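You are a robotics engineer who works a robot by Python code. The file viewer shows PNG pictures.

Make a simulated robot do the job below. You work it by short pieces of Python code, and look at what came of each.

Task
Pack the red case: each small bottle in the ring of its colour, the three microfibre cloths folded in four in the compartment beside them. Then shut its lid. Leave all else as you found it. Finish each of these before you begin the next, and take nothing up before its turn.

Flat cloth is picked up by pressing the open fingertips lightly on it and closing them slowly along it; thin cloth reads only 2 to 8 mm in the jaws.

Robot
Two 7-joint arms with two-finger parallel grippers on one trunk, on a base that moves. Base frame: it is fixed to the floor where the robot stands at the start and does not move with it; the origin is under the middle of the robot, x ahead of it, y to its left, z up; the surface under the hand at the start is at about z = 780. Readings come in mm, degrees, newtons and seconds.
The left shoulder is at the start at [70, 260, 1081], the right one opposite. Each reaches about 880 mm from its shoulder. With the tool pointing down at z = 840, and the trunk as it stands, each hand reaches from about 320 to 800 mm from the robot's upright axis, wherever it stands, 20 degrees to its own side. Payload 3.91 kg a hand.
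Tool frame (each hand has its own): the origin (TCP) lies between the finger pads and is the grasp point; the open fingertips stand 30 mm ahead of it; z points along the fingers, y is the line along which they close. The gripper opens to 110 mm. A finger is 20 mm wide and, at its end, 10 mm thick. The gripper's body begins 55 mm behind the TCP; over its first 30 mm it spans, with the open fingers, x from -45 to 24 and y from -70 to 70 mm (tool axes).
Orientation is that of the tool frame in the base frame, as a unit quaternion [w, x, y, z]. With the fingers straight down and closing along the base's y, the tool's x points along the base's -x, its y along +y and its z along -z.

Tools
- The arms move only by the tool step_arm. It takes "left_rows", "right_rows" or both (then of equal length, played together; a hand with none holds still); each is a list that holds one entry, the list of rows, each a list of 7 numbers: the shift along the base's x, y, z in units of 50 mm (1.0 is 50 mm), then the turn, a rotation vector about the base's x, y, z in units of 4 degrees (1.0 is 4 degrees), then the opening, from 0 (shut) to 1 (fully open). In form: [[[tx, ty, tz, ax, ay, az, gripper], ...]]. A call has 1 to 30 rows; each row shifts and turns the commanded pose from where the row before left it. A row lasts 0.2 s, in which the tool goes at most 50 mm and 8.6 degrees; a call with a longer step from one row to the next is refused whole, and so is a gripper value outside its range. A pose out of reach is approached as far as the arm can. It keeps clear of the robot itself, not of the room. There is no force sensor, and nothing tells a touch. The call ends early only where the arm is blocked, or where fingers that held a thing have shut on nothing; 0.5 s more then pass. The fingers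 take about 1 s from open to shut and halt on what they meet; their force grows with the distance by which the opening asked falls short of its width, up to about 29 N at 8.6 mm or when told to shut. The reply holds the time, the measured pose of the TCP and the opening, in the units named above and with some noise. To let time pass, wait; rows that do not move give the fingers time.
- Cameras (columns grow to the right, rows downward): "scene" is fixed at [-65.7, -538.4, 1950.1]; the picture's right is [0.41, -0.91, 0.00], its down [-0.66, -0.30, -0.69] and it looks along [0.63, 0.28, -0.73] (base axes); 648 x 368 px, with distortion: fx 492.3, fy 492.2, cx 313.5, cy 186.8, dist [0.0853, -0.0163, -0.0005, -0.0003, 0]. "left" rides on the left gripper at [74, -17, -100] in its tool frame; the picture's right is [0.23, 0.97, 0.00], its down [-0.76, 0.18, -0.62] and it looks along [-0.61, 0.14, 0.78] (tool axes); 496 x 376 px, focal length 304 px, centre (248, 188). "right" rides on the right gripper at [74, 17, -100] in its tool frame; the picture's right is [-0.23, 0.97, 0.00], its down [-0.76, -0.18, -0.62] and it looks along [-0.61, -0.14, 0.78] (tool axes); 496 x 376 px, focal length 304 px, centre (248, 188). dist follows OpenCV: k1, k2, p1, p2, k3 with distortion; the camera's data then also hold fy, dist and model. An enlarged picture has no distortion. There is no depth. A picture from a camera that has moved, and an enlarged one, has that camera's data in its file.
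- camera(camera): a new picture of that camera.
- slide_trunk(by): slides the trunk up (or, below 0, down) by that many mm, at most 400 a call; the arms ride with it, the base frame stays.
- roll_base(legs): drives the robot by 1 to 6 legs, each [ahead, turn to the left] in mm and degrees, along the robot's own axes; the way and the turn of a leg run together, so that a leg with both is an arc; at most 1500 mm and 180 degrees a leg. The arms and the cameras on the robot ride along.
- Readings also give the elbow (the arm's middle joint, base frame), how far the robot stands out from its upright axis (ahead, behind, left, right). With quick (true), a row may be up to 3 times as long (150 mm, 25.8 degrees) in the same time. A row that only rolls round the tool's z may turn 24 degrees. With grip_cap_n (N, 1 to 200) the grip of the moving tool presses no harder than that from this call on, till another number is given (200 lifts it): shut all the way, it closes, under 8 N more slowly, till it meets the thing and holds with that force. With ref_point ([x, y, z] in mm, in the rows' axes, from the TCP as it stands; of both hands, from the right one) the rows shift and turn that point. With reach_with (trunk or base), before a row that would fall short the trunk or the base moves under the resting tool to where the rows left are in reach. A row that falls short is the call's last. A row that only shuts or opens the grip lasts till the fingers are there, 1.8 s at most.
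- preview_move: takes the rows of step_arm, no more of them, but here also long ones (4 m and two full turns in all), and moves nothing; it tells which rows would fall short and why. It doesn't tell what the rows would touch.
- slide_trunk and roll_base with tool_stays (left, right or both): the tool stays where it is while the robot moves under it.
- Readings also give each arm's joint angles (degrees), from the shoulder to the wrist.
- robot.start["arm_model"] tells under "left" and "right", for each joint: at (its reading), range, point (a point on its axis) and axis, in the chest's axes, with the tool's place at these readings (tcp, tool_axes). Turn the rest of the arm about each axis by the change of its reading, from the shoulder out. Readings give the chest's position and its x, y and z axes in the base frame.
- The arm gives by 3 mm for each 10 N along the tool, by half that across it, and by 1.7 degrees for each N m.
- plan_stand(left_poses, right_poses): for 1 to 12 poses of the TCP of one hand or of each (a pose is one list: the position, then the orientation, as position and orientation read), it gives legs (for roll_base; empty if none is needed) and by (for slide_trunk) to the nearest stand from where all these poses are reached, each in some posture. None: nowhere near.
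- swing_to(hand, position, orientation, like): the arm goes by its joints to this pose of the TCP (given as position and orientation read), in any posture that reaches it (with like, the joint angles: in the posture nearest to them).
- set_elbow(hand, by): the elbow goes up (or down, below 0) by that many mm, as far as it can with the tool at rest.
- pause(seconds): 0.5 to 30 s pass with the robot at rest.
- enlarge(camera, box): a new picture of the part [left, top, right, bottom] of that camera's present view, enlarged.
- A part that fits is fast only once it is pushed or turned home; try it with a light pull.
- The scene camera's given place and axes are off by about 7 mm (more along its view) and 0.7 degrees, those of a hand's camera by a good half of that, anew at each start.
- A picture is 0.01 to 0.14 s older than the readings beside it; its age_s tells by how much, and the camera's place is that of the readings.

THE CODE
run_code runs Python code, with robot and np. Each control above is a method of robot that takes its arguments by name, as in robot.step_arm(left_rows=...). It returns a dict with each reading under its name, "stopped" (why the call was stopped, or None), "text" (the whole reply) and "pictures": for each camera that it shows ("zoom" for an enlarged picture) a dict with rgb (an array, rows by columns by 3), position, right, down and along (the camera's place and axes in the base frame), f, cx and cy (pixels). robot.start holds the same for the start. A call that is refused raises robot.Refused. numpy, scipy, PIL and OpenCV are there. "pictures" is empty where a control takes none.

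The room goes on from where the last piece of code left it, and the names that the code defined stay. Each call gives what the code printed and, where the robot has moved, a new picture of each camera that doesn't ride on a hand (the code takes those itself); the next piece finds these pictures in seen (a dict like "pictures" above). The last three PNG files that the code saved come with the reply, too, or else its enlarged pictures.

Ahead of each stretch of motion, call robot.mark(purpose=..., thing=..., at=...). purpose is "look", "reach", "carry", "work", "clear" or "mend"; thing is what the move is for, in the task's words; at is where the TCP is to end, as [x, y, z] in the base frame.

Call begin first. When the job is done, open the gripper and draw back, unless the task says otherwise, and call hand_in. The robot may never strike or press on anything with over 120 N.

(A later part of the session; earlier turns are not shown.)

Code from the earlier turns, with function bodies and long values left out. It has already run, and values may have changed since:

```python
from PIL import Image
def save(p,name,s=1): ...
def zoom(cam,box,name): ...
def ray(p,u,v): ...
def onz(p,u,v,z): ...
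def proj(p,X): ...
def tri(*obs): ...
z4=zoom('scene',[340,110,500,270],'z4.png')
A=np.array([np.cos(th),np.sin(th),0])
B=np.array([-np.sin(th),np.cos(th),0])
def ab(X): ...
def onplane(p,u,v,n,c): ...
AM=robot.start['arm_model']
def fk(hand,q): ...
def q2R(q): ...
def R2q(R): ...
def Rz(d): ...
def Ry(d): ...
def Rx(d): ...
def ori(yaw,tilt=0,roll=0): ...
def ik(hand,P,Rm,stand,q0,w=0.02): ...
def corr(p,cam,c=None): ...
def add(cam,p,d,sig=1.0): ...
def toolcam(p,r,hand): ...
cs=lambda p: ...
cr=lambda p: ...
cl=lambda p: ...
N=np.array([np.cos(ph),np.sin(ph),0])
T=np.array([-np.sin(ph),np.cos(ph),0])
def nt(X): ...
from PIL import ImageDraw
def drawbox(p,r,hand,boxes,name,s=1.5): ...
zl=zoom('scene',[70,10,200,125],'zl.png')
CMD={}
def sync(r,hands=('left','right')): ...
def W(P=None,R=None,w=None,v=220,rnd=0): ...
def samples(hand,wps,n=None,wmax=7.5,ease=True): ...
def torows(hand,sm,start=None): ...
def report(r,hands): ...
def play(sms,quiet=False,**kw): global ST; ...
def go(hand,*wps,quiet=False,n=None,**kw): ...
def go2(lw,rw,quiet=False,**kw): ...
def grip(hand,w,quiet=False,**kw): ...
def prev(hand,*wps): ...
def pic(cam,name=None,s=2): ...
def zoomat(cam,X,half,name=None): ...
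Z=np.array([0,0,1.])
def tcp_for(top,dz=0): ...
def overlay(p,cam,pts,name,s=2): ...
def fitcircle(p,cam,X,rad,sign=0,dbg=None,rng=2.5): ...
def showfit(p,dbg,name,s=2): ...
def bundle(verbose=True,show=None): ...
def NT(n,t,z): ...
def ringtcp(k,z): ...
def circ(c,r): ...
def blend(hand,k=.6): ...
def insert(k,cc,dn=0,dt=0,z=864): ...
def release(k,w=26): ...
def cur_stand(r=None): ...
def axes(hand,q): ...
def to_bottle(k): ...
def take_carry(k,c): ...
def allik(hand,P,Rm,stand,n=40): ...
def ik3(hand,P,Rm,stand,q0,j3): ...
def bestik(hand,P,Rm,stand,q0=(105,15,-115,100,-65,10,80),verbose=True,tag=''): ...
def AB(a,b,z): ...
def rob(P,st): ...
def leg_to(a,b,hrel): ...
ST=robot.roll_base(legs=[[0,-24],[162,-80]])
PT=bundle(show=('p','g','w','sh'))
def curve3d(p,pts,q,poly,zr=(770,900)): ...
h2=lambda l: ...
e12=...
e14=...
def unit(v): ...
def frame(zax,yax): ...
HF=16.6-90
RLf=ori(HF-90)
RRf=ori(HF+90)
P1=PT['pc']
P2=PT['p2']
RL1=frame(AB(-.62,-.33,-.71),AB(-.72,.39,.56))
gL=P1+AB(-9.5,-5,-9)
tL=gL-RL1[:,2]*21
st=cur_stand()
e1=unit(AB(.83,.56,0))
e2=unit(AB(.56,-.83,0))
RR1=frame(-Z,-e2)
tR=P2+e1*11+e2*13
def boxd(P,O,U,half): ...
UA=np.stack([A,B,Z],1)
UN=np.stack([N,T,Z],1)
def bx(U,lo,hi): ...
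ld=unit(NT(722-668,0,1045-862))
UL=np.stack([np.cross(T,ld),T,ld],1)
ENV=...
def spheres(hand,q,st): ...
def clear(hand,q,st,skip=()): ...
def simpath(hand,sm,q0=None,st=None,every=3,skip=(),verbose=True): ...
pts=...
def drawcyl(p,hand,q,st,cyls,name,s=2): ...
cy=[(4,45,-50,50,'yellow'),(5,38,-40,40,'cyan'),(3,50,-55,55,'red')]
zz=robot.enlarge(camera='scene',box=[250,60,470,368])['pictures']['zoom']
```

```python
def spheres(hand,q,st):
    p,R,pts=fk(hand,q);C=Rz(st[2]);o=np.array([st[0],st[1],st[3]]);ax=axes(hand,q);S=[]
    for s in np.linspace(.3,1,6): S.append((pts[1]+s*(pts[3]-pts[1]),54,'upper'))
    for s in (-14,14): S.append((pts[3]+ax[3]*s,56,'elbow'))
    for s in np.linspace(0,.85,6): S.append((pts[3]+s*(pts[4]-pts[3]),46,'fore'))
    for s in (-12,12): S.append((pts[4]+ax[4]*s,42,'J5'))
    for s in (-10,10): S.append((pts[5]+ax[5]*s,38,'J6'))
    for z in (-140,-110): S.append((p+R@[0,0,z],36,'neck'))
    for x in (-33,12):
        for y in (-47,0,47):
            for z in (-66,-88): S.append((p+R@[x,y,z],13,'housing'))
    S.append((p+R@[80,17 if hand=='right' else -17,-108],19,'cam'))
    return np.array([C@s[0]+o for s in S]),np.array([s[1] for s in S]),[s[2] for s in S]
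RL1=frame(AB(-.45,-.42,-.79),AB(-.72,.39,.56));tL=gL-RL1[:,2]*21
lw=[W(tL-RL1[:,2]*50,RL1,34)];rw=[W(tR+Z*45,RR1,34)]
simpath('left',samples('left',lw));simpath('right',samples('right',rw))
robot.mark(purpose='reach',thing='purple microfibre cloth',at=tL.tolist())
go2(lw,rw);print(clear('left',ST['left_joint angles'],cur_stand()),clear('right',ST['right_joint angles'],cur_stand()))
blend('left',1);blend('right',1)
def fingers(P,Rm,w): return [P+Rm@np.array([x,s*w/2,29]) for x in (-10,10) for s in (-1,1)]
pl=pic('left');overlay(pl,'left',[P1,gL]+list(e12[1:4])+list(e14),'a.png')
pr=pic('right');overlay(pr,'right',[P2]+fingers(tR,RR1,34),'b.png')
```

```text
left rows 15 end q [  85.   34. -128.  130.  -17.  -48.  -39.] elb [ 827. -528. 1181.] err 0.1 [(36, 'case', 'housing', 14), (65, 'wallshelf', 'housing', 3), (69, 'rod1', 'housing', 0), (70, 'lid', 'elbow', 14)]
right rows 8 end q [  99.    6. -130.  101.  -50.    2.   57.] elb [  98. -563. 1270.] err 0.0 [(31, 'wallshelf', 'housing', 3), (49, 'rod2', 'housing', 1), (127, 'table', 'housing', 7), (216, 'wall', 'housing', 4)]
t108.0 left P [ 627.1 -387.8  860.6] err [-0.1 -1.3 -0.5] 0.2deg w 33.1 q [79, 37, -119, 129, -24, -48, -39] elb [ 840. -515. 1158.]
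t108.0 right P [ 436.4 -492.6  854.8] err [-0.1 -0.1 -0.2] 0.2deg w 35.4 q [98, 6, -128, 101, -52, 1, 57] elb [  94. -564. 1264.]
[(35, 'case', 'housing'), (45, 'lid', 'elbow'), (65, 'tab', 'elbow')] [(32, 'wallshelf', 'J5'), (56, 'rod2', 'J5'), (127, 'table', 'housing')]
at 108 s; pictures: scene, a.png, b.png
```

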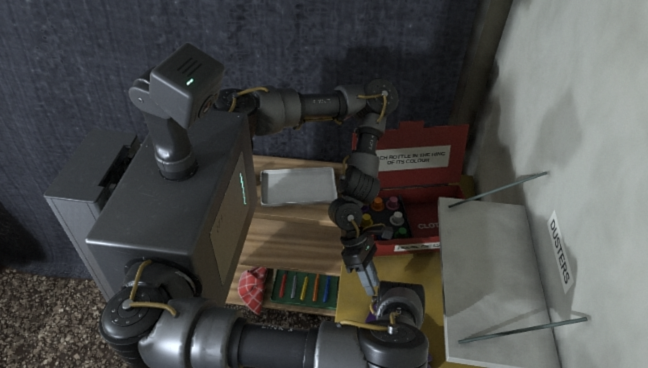

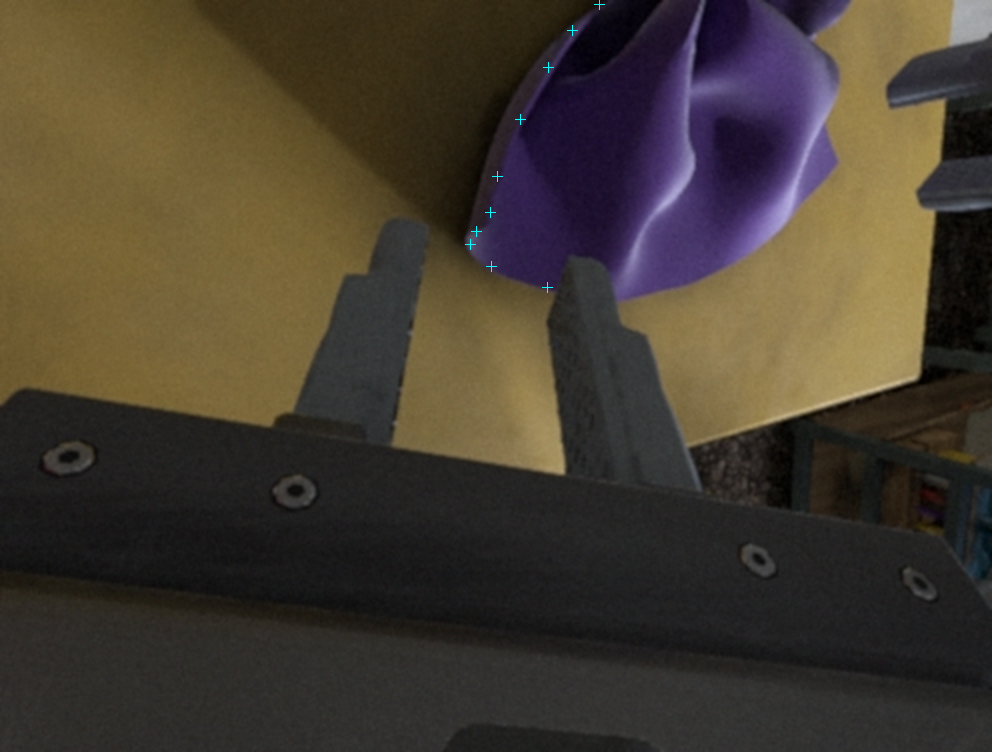

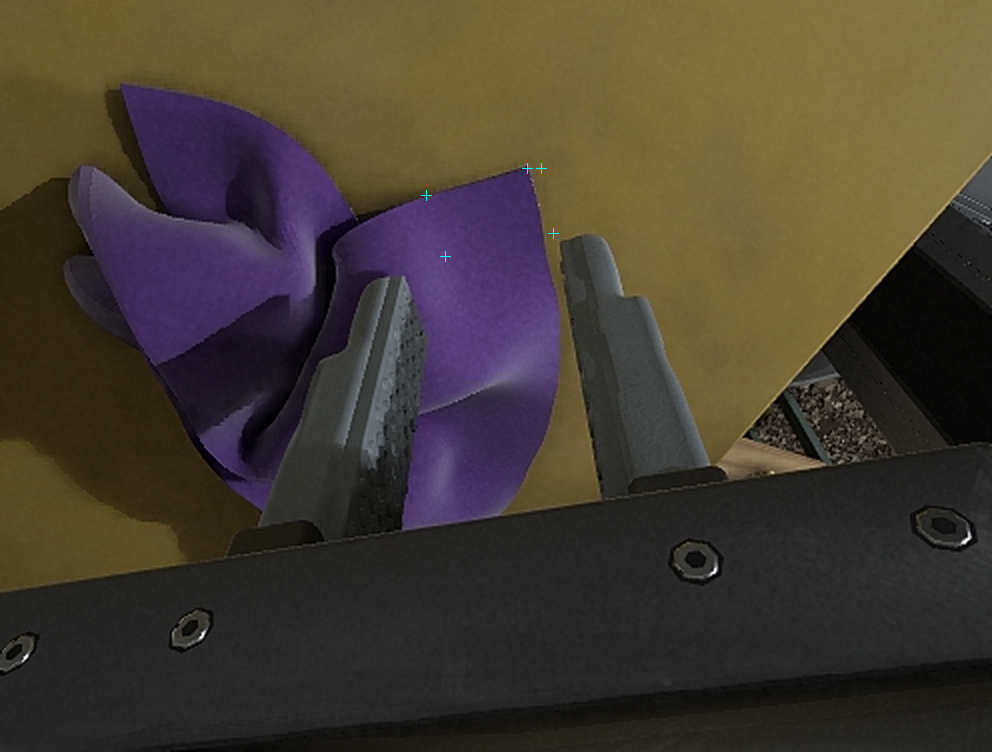

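```python
zL2=zoom('left',[200,0,400,165],'a.png');save(zL2,'a.png',2)
zR2=zoom('right',[20,25,260,265],'b.png');save(zR2,'b.png',2)
zS2=zoom('scene',[345,285,450,368],'c.png');save(zS2,'c.png',1.6)
```

```text
at 108 s; pictures: a.png, b.png, c.png
```

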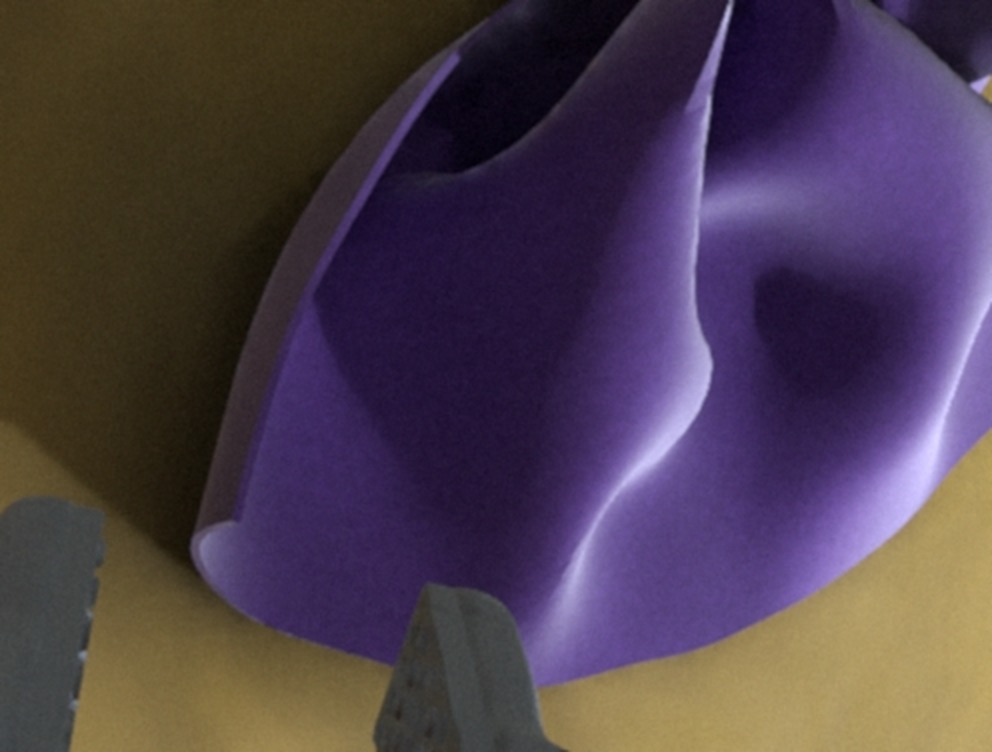

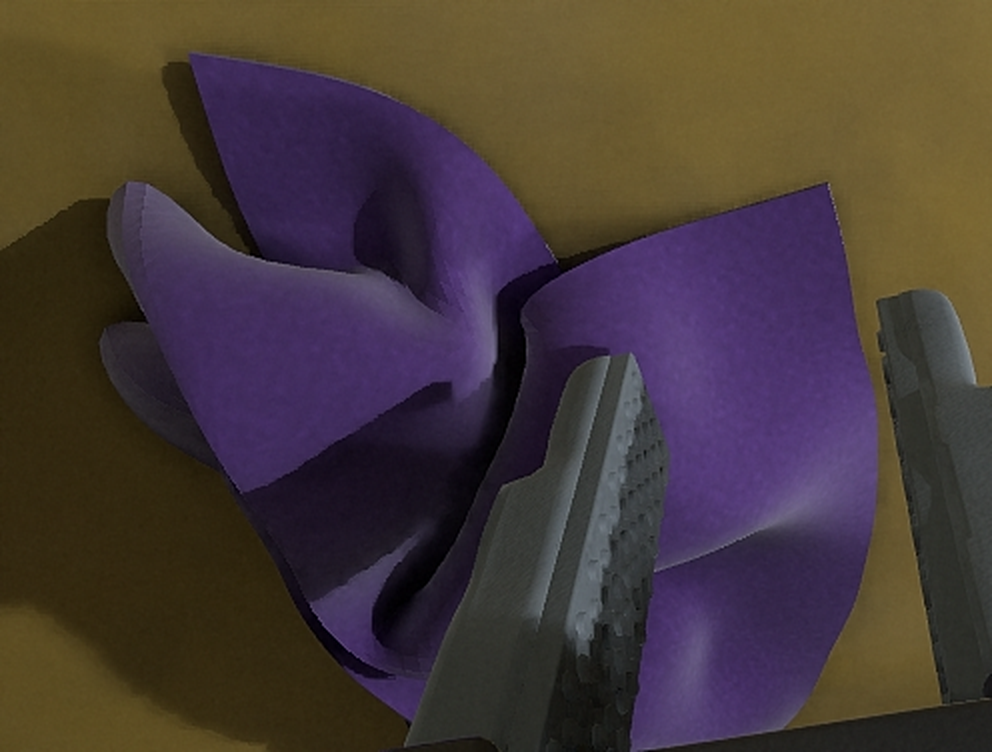

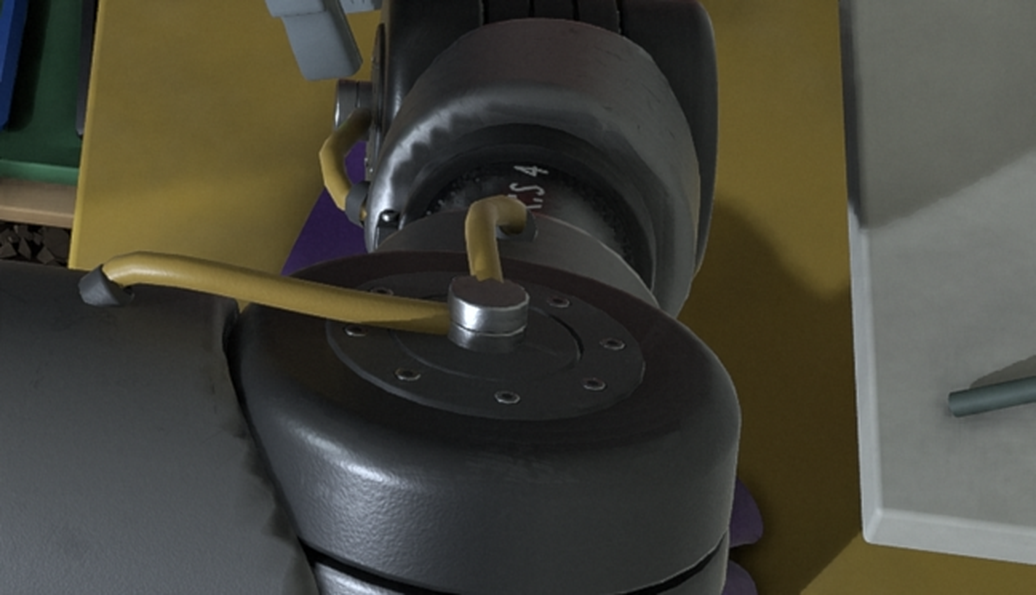

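```python
go2([W(tL,v=70)],[W(tR,v=60)])
zoom('left',[150,60,370,227],'a.png');zoom('right',[140,60,360,227],'b.png')
for f in ('a.png','b.png'): im=Image.open(f);im.resize((im.width*3//2,im.height*3//2),Image.LANCZOS).save(f)
```

```text
t109.7 left P [ 610.8 -411.8  821.1] err [-0.8  1.2 -0.6] 0.2deg w 33.1 q [74, 33, -118, 120, -19, -46, -45] elb [ 816. -520. 1126.]
t109.7 right P [ 436.7 -492.9  811.6] err [ 0.2 -0.4  1.6] 0.3deg w 35.2 q [90, 7, -125, 95, -55, -4, 52] elb [  88. -565. 1213.]
at 110 s; pictures: scene, a.png, b.png
```

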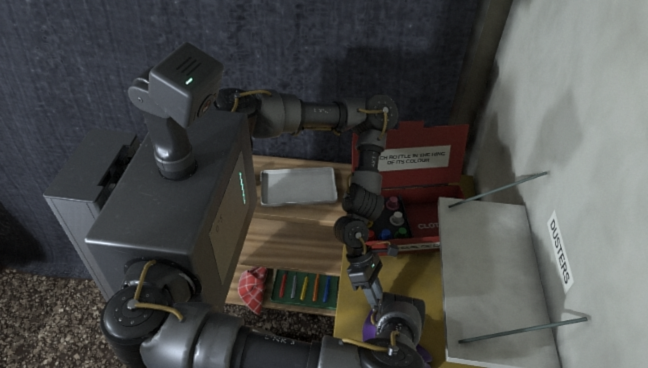

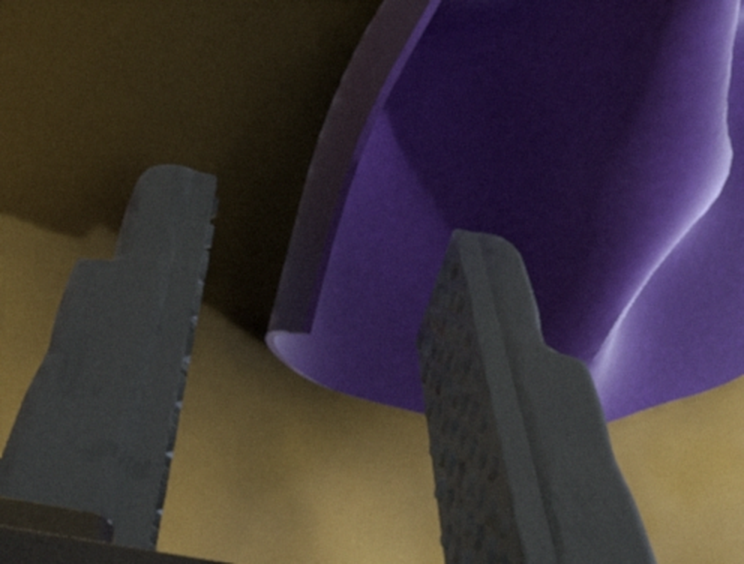

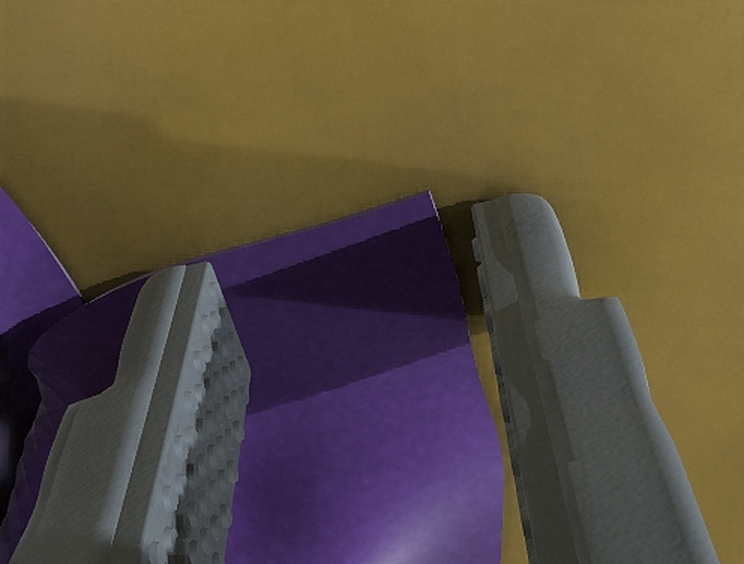

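```python
def close_slow(hands,n=7,w=0,dz=0):
    sm={h:[(CMD[h][0]+Z*dz*(i+1)/n,CMD[h][1],CMD[h][2]+(w/110-CMD[h][2])*(i+1)/n) for i in range(n)] for h in hands}
    for h in hands: sm[h].append(sm[h][-1])
    return play(sm)
def handzoom(hands=('left','right')):
    ims=[]
    for h in hands:
        ims.append(Image.fromarray(robot.enlarge(camera=h,box=[150,60,360,219])['pictures']['zoom']['rgb']).resize((744,564),Image.LANCZOS))
    o=Image.new('RGB',(744*len(ims),564))
    for i,im in enumerate(ims): o.paste(im,(744*i,0))
    o.save('hz.png')
close_slow(['left','right']);handzoom()
```

```text
t117.4 left P [ 611.6 -412.4  822.1] err [-0.   0.6  0.4] 0.2deg w 1.9 q [74, 33, -118, 120, -18, -46, -46] elb [ 818. -519. 1127.]
t117.4 right P [ 437.1 -493.7  811.7] err [ 0.6 -1.2  1.7] 0.6deg w 2.5 q [90, 8, -125, 96, -55, -4, 51] elb [  87. -564. 1213.]
at 117 s; pictures: scene, hz.png
```

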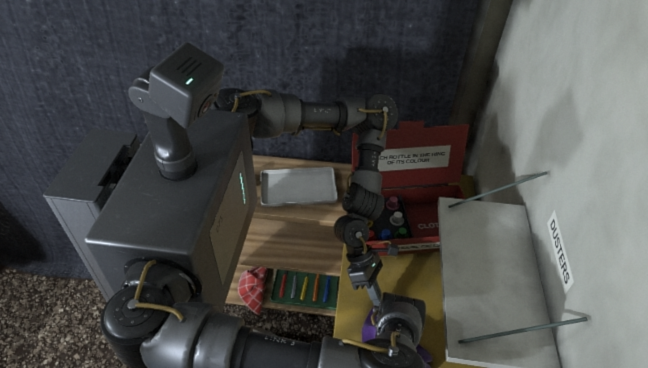

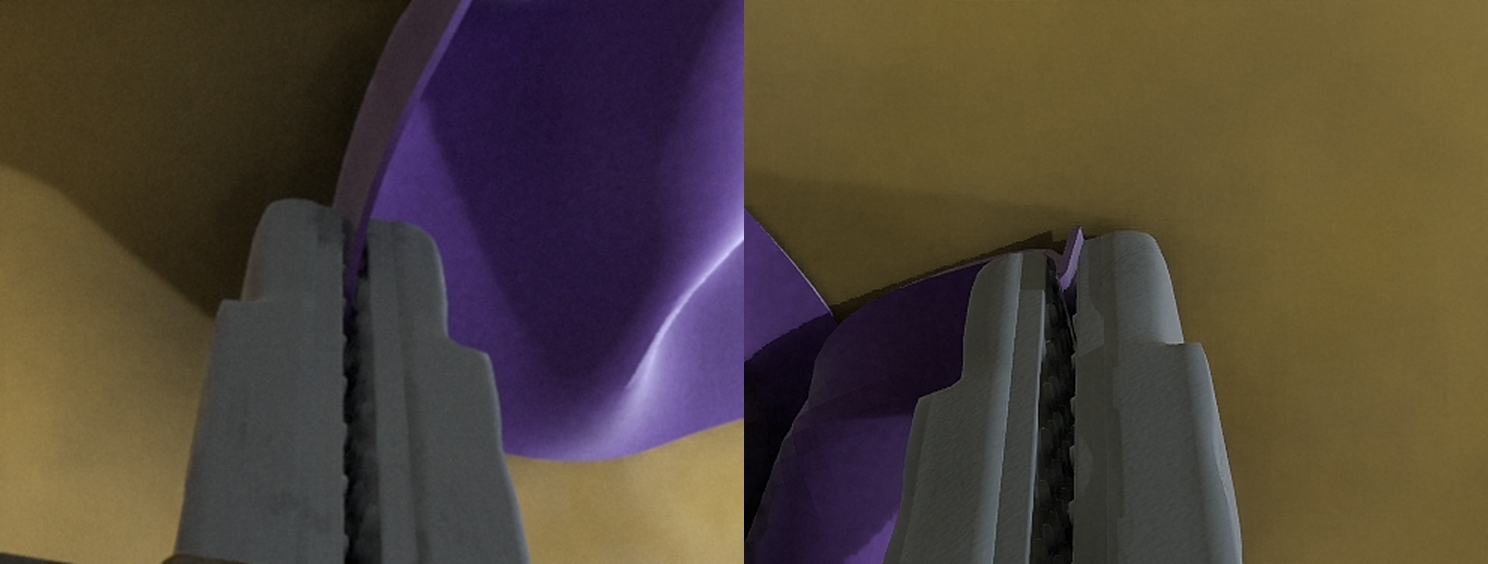

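```python
robot.mark(purpose='work',thing='purple microfibre cloth',at=AB(485,-455,1070).tolist())
lw=[W(CMD['left'][0]+Z*30,v=100,rnd=15),W(AB(483,-540,950),RLf,v=120)];rw=[W(CMD['right'][0]+Z*40,v=100,rnd=15),W(AB(283,-540,950),RRf,v=120)]
simpath('left',samples('left',lw));simpath('right',samples('right',rw))
go2(lw,rw)
def both(name='lr.png',s=1.5):
    global PL,PR
    PL=pic('left');PR=pic('right');w_,h_=int(496*s),int(376*s);o=Image.new('RGB',(2*w_,h_))
    o.paste(Image.fromarray(PL['rgb']).resize((w_,h_),Image.LANCZOS),(0,0));o.paste(Image.fromarray(PR['rgb']).resize((w_,h_),Image.LANCZOS),(w_,0));o.save(name)
both()
```

```text
left rows 17 end q [ 104.   14. -114.  122.  -66.    1.  107.] elb [ 696. -568. 1311.] err 0.1 [(28, 'lid', 'elbow', 0), (42, 'case', 'housing', 0), (56, 'tab', 'elbow', 0), (93, 'wallshelf', 'housing', 16)]
right rows 8 end q [ 103.   11. -113.  119.  -66.    2.  104.] elb [  68. -555. 1310.] err 0.0 [(25, 'wallshelf', 'J5', 0), (52, 'rod2', 'fore', 0), (92, 'table', 'housing', 0)]
t121.3 left P [ 617.  -380.   950.4] err [-0.1 -0.5  0.4] 0.4deg w 1.9 q [103, 14, -113, 122, -67, 2, 107] elb [ 697. -569. 1308.]
t121.3 right P [ 425.3 -437.5  950.8] err [-0.2 -0.9  0.8] 0.3deg w 2.4 q [103, 11, -112, 118, -67, 3, 104] elb [  66. -555. 1308.]
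at 121 s; pictures: scene, lr.png
```

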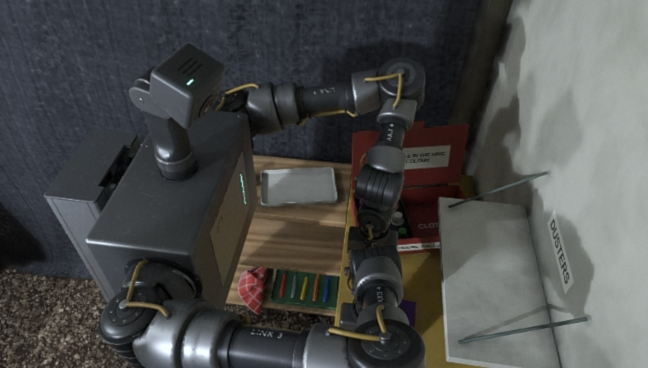

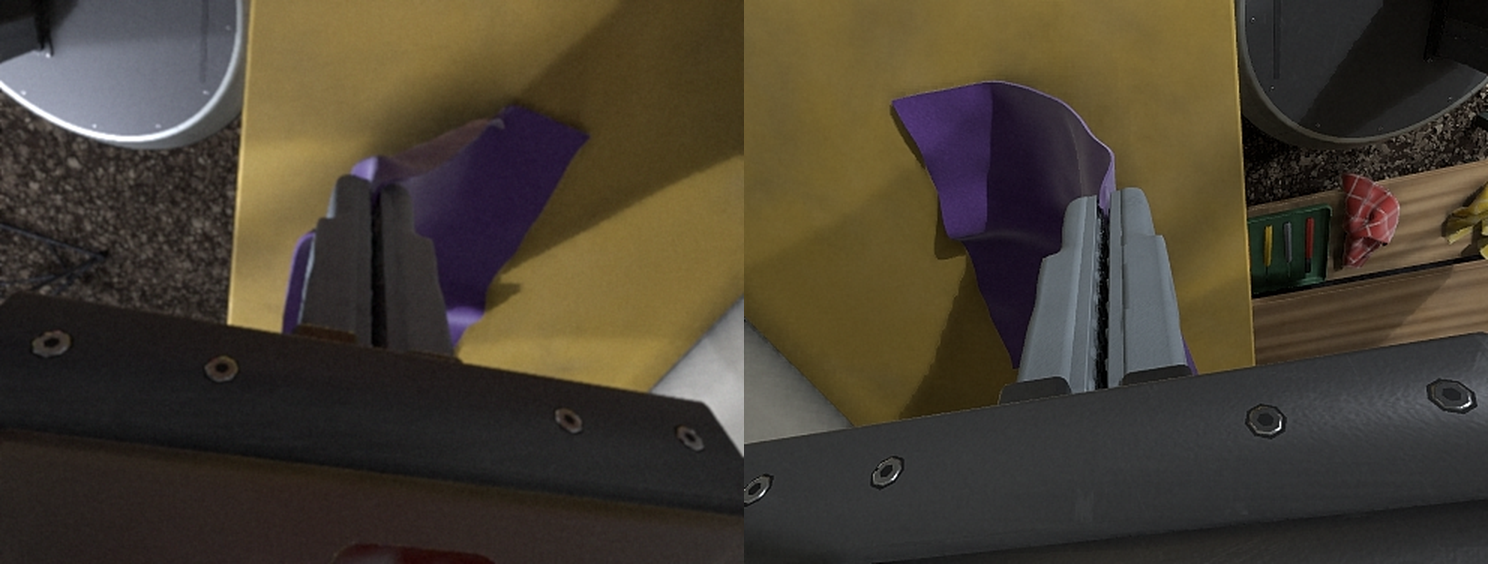

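```python
print('P4',ab(onz(cl(PL),590/1.5,134/1.5,782)),'P3',ab(onz(cr(PR),(891-744)/1.5,101/1.5,783)))
print('bottom edge L',[ab(onz(cl(PL),u/1.5,v/1.5,782)) for u,v in [(550,195),(520,245),(490,290)]],'R',[ab(onz(cr(PR),(u-744)/1.5,v/1.5,782)) for u,v in [(925,165),(943,230),(975,270),(1015,365)]])
print('side L',ab(onz(cl(PL),513/1.5,104/1.5,782)),'side R',ab(onz(cr(PR),(950-744)/1.5,90/1.5,782)))
zs3=zoom('scene',[345,270,460,368],'c.png');save(zs3,'c.png',1.6)
zL3=zoom('left',[170,50,410,240],'a.png');save(zL3,'a.png',2)
zR3=zoom('right',[80,40,330,260],'b.png');save(zR3,'b.png',2)
```

```text
P4 [ 487.8 -677.7  782. ] P3 [ 259.7 -662.   783. ]
bottom edge L [array([ 444.6, -673.4,  782. ]), array([ 403.4, -671.2,  782. ]), array([ 359.5, -666.6,  782. ])] R [array([ 299.2, -662.4,  782. ]), array([ 344.8, -673.1,  782. ]), array([ 381.4, -666.2,  782. ]), array([ 485.1, -675.4,  782. ])]
side L [ 493.1 -624.9  782. ] side R [ 262.1 -627.7  782. ]
at 122 s; pictures: c.png, a.png, b.png
```

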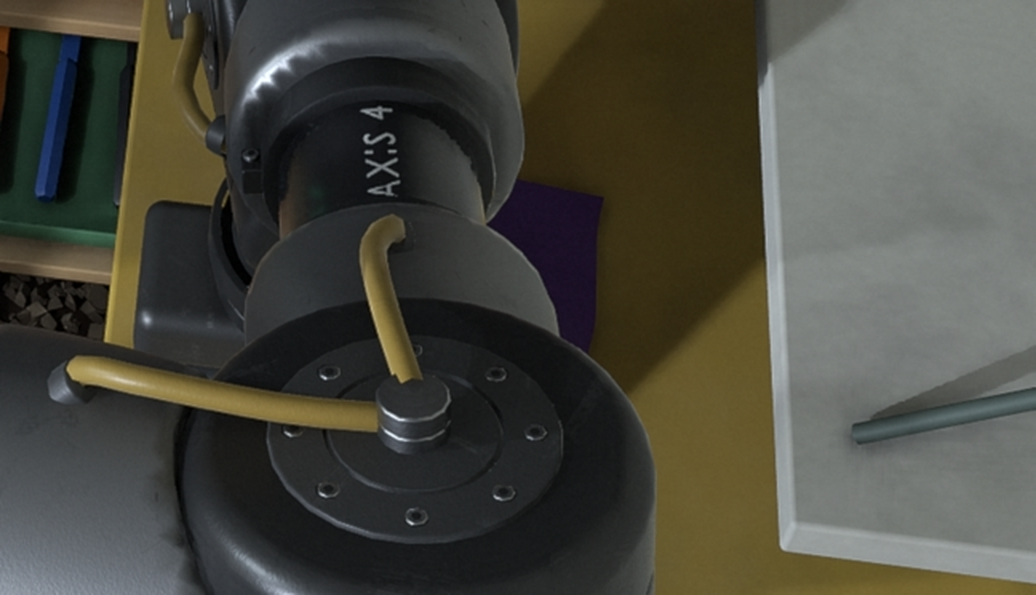

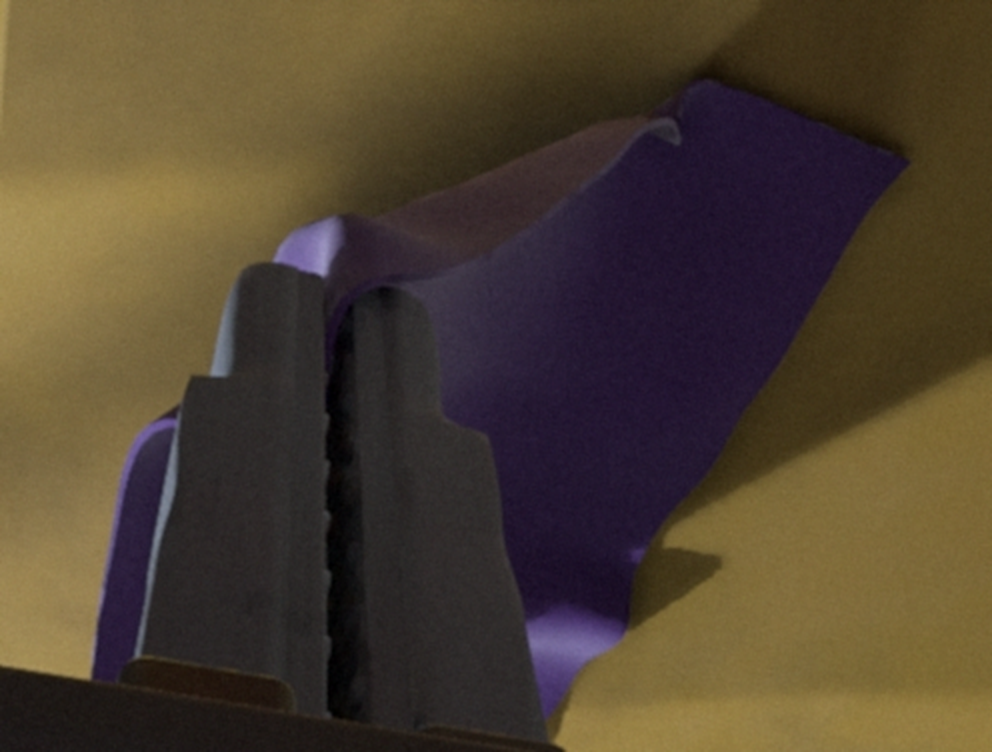

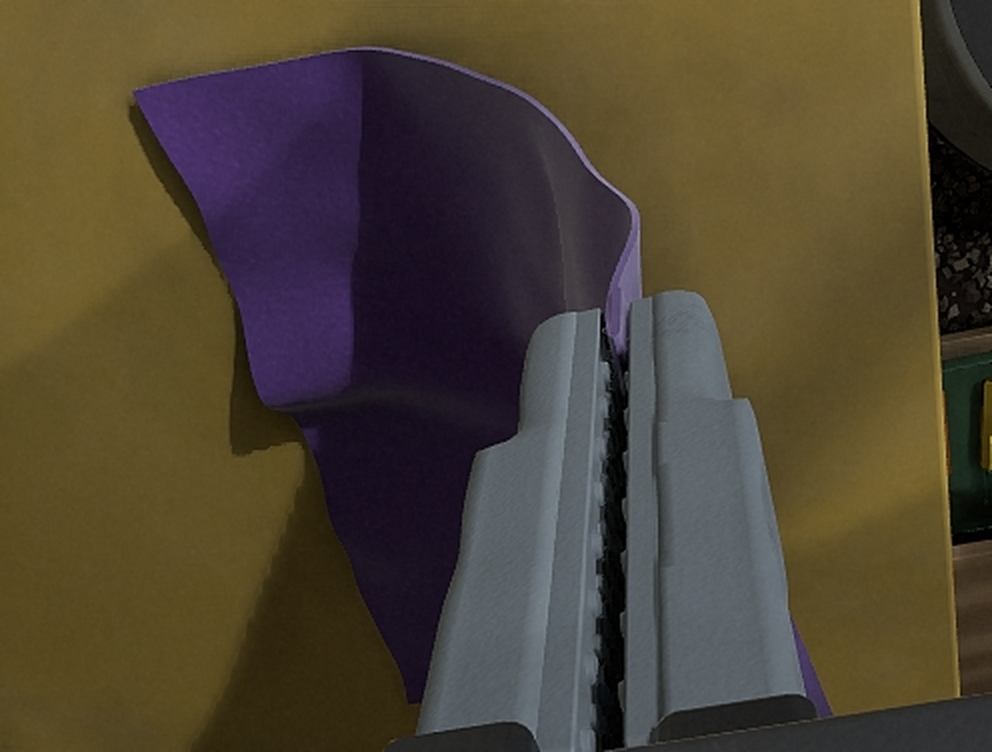

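```python
def hold(side,tilt=0,fwd=0,yaw=0):
    "cloth-holding orientation: jaws close along b; tilt: fingers point inward; fwd: fingers point to the wall"
    s=1 if side=='left' else -1
    z=unit(-Z-s*A*np.tan(np.radians(tilt))-B*np.tan(np.radians(fwd)));return Rz(yaw)@frame(z,-s*B)
def tipW(a,b,z,Rm,**k): return W(AB(a,b,z)-29*Rm[:,2],Rm,**k)
def tip(hand): return ab(CMD[hand][0]+29*CMD[hand][1][:,2])
for tl_ in (20,30,40):
    RLh=hold('left',tl_);print(tl_)
    simpath('left',samples('left',[tipW(482,-530,1000,RLh),tipW(482,-480,895,RLh),tipW(482,-595,795,RLh)]))
simpath('right',samples('right',[tipW(270,-530,1000,RRf),tipW(270,-480,895,RRf),tipW(270,-595,795,RRf)]));
```

```text
20
left rows 10 end q [  82.   29. -114.  104.  -46.   -8.   72.] elb [ 788. -546. 1174.] err 0.0 [(20, 'case', 'cam', 9), (27, 'wallshelf', 'J5', 9), (42, 'rod1', 'J5', 9), (124, 'tab', 'elbow', 5)]
30
left rows 12 end q [  78.   35. -111.  104.  -37.   -4.   64.] elb [ 828. -522. 1153.] err 0.0 [(-5, 'case', 'cam', 11), (42, 'lid', 'elbow', 11), (61, 'tab', 'elbow', 11), (84, 'back', 'elbow', 4)]
40
left rows 13 end q [  73.   40. -109.  103.  -28.    2.   56.] elb [ 855. -498. 1133.] err 0.0 [(-30, 'case', 'cam', 12), (19, 'lid', 'elbow', 12), (45, 'back', 'elbow', 6), (49, 'table', 'cam', 12)]
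right rows 9 end q [  89.   10. -121.   97.  -59.   -5.   85.] elb [  72. -563. 1212.] err 0.0 [(25, 'wallshelf', 'J5', 8), (47, 'rod2', 'J5', 8), (96, 'table', 'housing', 8), (251, 'rod1', 'housing', 1)]
at 122 s; pictures: none, as the robot has not moved
```

```python
RLh=hold('left',30)
lw=[tipW(447,-555,993,RLh,v=110)];rw=[tipW(235,-555,993,RRf,v=110)]
simpath('left',samples('left',lw));simpath('right',samples('right',rw))
go2(lw,rw);both()
zs3=zoom('scene',[345,270,460,368],'c.png');save(zs3,'c.png',1.6)
```

```text
left rows 6 end q [ 101.   35. -103.  127.  -50.    2.   94.] elb [ 825. -528. 1290.] err 0.0 [(65, 'wallshelf', 'housing', 5), (80, 'rod1', 'housing', 5), (120, 'back', 'elbow', 5), (184, 'case', 'housing', 0)]
right rows 5 end q [ 112.   20. -109.  122.  -69.   12.   99.] elb [  11. -527. 1362.] err 0.0 [(65, 'wallshelf', 'housing', 4), (75, 'rod2', 'housing', 4), (231, 'table', 'housing', 0), (253, 'wall', 'housing', 4)]
t123.2 left P [ 600.7 -400.3 1018.7] err [-0.1 -0.3  0.6] 0.3deg w 1.9 q [102, 35, -103, 126, -49, 2, 94] elb [ 825. -528. 1290.]
t123.2 right P [ 383.5 -465.7 1022. ] err [-0.3 -1.   0. ] 0.3deg w 2.4 q [113, 20, -110, 121, -69, 12, 98] elb [  10. -526. 1362.]
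at 123 s; pictures: scene, lr.png, c.png
```

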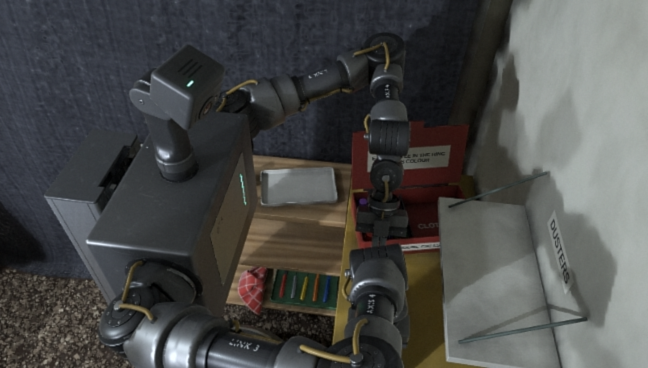

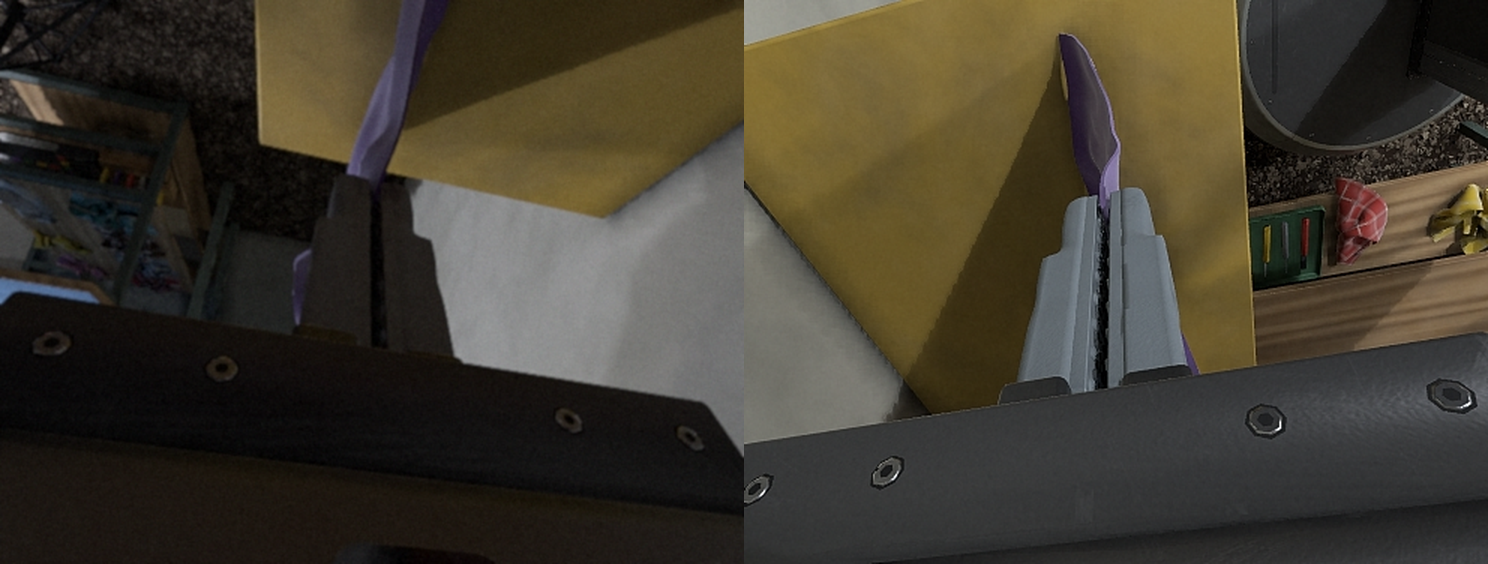

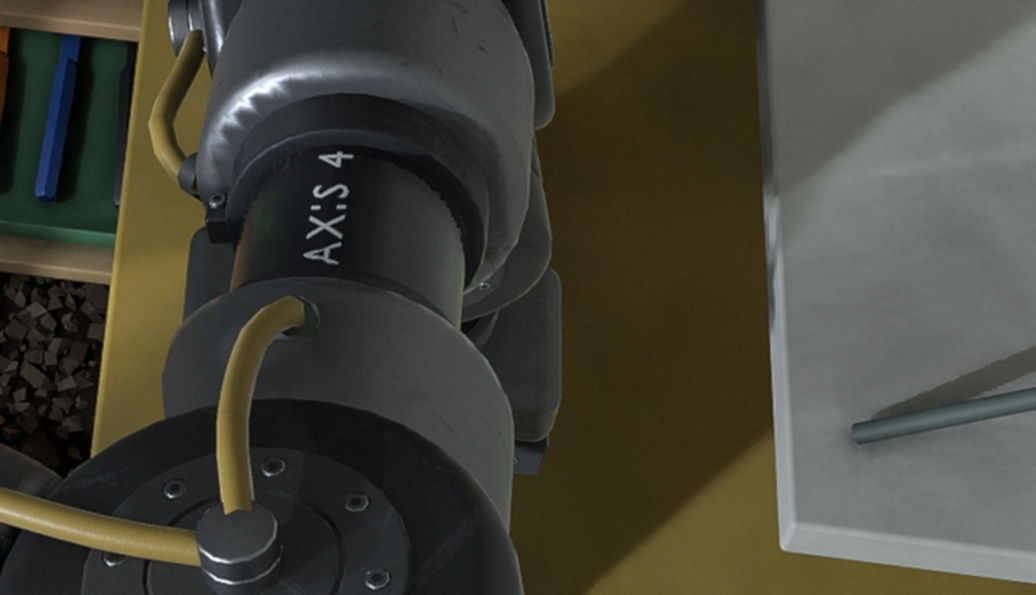

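```python
print('P3',ab(onz(cr(PR),(1060-744)/1.5,35/1.5,782)),[ab(onz(cr(PR),(u-744)/1.5,v/1.5,782)) for u,v in [(1068,100),(1075,160),(1088,195)]])
zR3=zoom('right',[150,10,330,260],'b.png');save(zR3,'b.png',2)
zL3=zoom('left',[160,0,340,240],'a.png');save(zL3,'a.png',2)
```

```text
P3 [ 212.8 -585.2  782. ] [array([ 253.8, -592.2,  782. ]), array([ 298.4, -600.2,  782. ]), array([ 329.9, -598.4,  782. ])]
at 123 s; pictures: b.png, a.png
```

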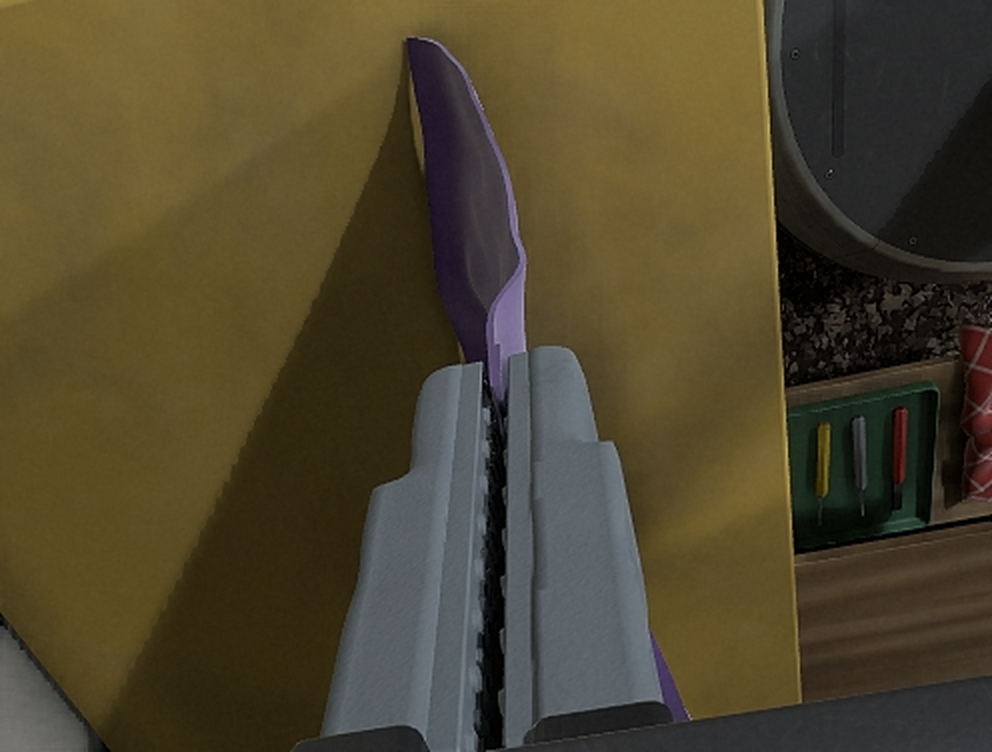

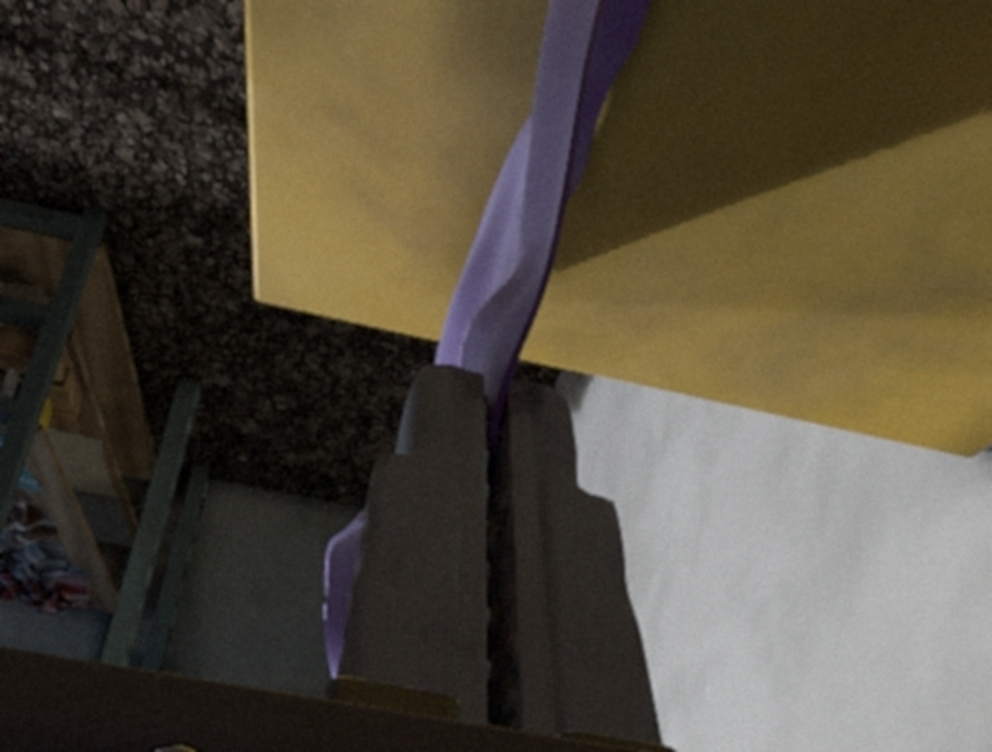

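```python
robot.mark(purpose='work',thing='purple microfibre cloth',at=AB(447,-595,820).tolist())
lw=[tipW(449,-552,945,RLh,v=100,rnd=25),tipW(449,-485,892,RLh,v=100)];rw=[tipW(232,-552,945,RRf,v=100,rnd=25),tipW(232,-485,892,RRf,v=100)]
simpath('left',samples('left',lw));simpath('right',samples('right',rw))
go2(lw,rw);both()
zs3=zoom('scene',[345,270,460,368],'c.png');save(zs3,'c.png',1.6)
```

```text
left rows 8 end q [  87.   34. -109.  134.  -45.  -19.   91.] elb [ 820. -535. 1206.] err 0.0 [(66, 'wallshelf', 'housing', 0), (83, 'rod1', 'housing', 0), (95, 'lid', 'elbow', 7), (95, 'tab', 'elbow', 7)]
right rows 8 end q [ 100.   17. -115.  132.  -67.   -8.  110.] elb [  29. -551. 1283.] err 0.0 [(66, 'wallshelf', 'housing', 0), (76, 'rod2', 'housing', 0), (193, 'table', 'housing', 7), (254, 'wall', 'housing', 0)]
t125.5 left P [ 582.5 -332.   917.1] err [-0.2  0.4 -0. ] 0.2deg w 1.9 q [88, 34, -109, 134, -45, -18, 90] elb [ 819. -534. 1206.]
t125.5 right P [ 360.7 -398.7  921.7] err [-0.2 -0.2  0.7] 0.2deg w 2.4 q [100, 17, -116, 133, -67, -8, 110] elb [  29. -551. 1284.]
at 126 s; pictures: scene, lr.png, c.png
```

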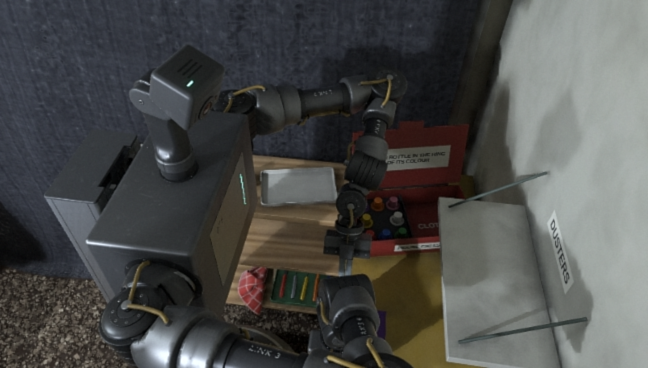

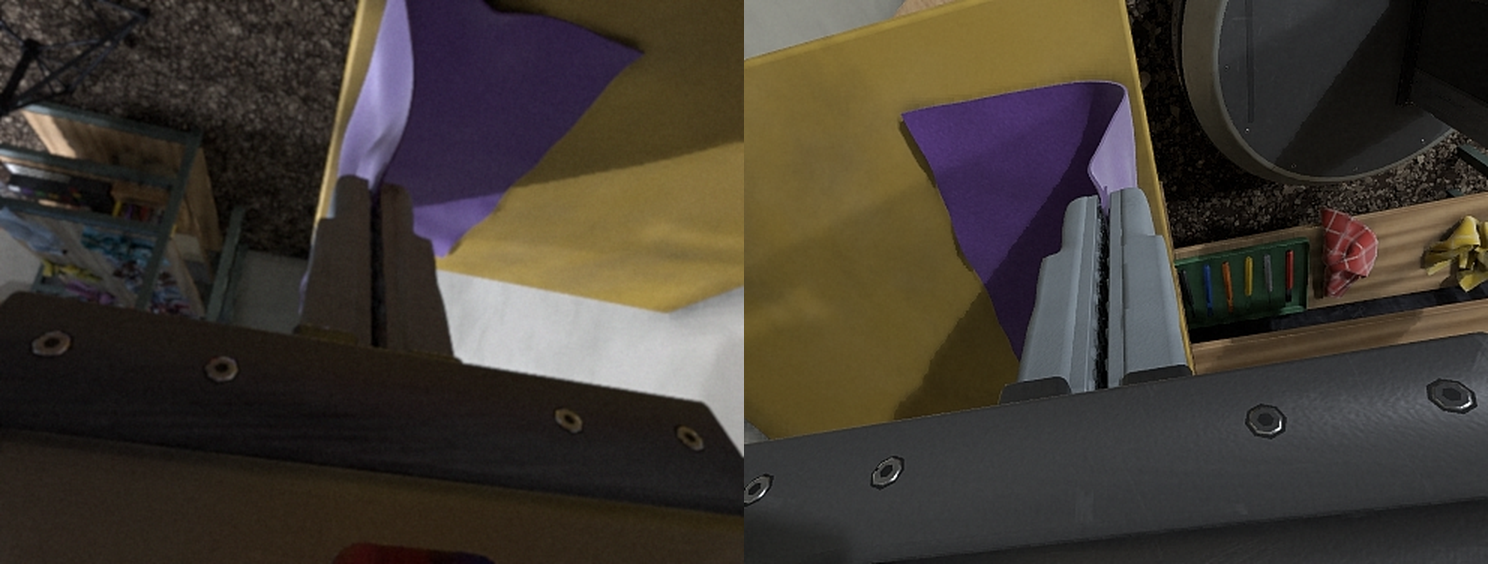

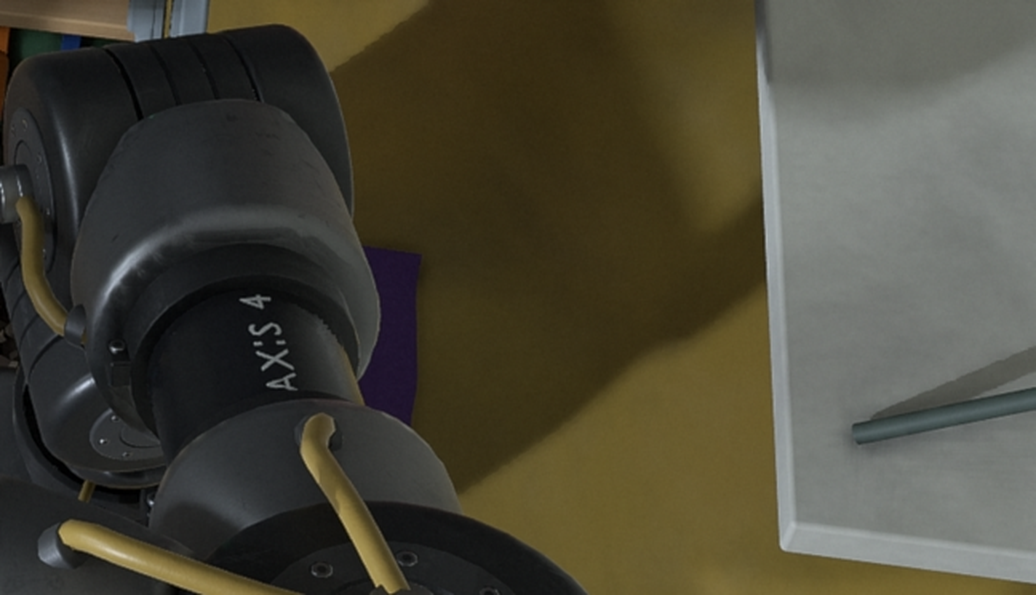

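```python
print('P4',ab(onz(cl(PL),642/1.5,52/1.5,782.5)),ab(onz(cs(zs3),421/1.6,254/1.6,782.5)),'P3',ab(onz(cr(PR),(902-744)/1.5,115/1.5,783)))
print('bottom edge L',[ab(onz(cl(PL),u/1.5,v/1.5,782)) for u,v in [(580,118),(520,178),(490,215),(445,255)]],'R',[ab(onz(cr(PR),(u-744)/1.5,v/1.5,782)) for u,v in [(935,185),(957,240),(988,295),(1018,360)]])
print('side L',[ab(onz(cl(PL),u/1.5,v/1.5,782)) for u,v in [(580,30),(535,14),(495,12)]],'side R',[ab(onz(cr(PR),(u-744)/1.5,v/1.5,782)) for u,v in [(970,100),(1040,86)]])
handzoom()
```

```text
P4 [ 448.5 -601.   782.5] [ 450.9 -600.2  782.5] P3 [ 211.4 -591.   783. ]
bottom edge L [array([ 403.4, -600.6,  782. ]), array([ 343.4, -597.4,  782. ]), array([ 293.3, -599.5,  782. ]), array([ 213.8, -592.2,  782. ])] R [array([ 251.4, -593.4,  782. ]), array([ 288.6, -597.6,  782. ]), array([ 334.5, -596.7,  782. ]), array([ 400.7, -600.4,  782. ])]
side L [array([ 450. , -568.8,  782. ]), array([ 451.3, -546.4,  782. ]), array([ 447.3, -529.8,  782. ])] side R [array([ 212.6, -554.4,  782. ]), array([ 214.3, -518. ,  782. ])]
at 126 s; pictures: hz.png
```

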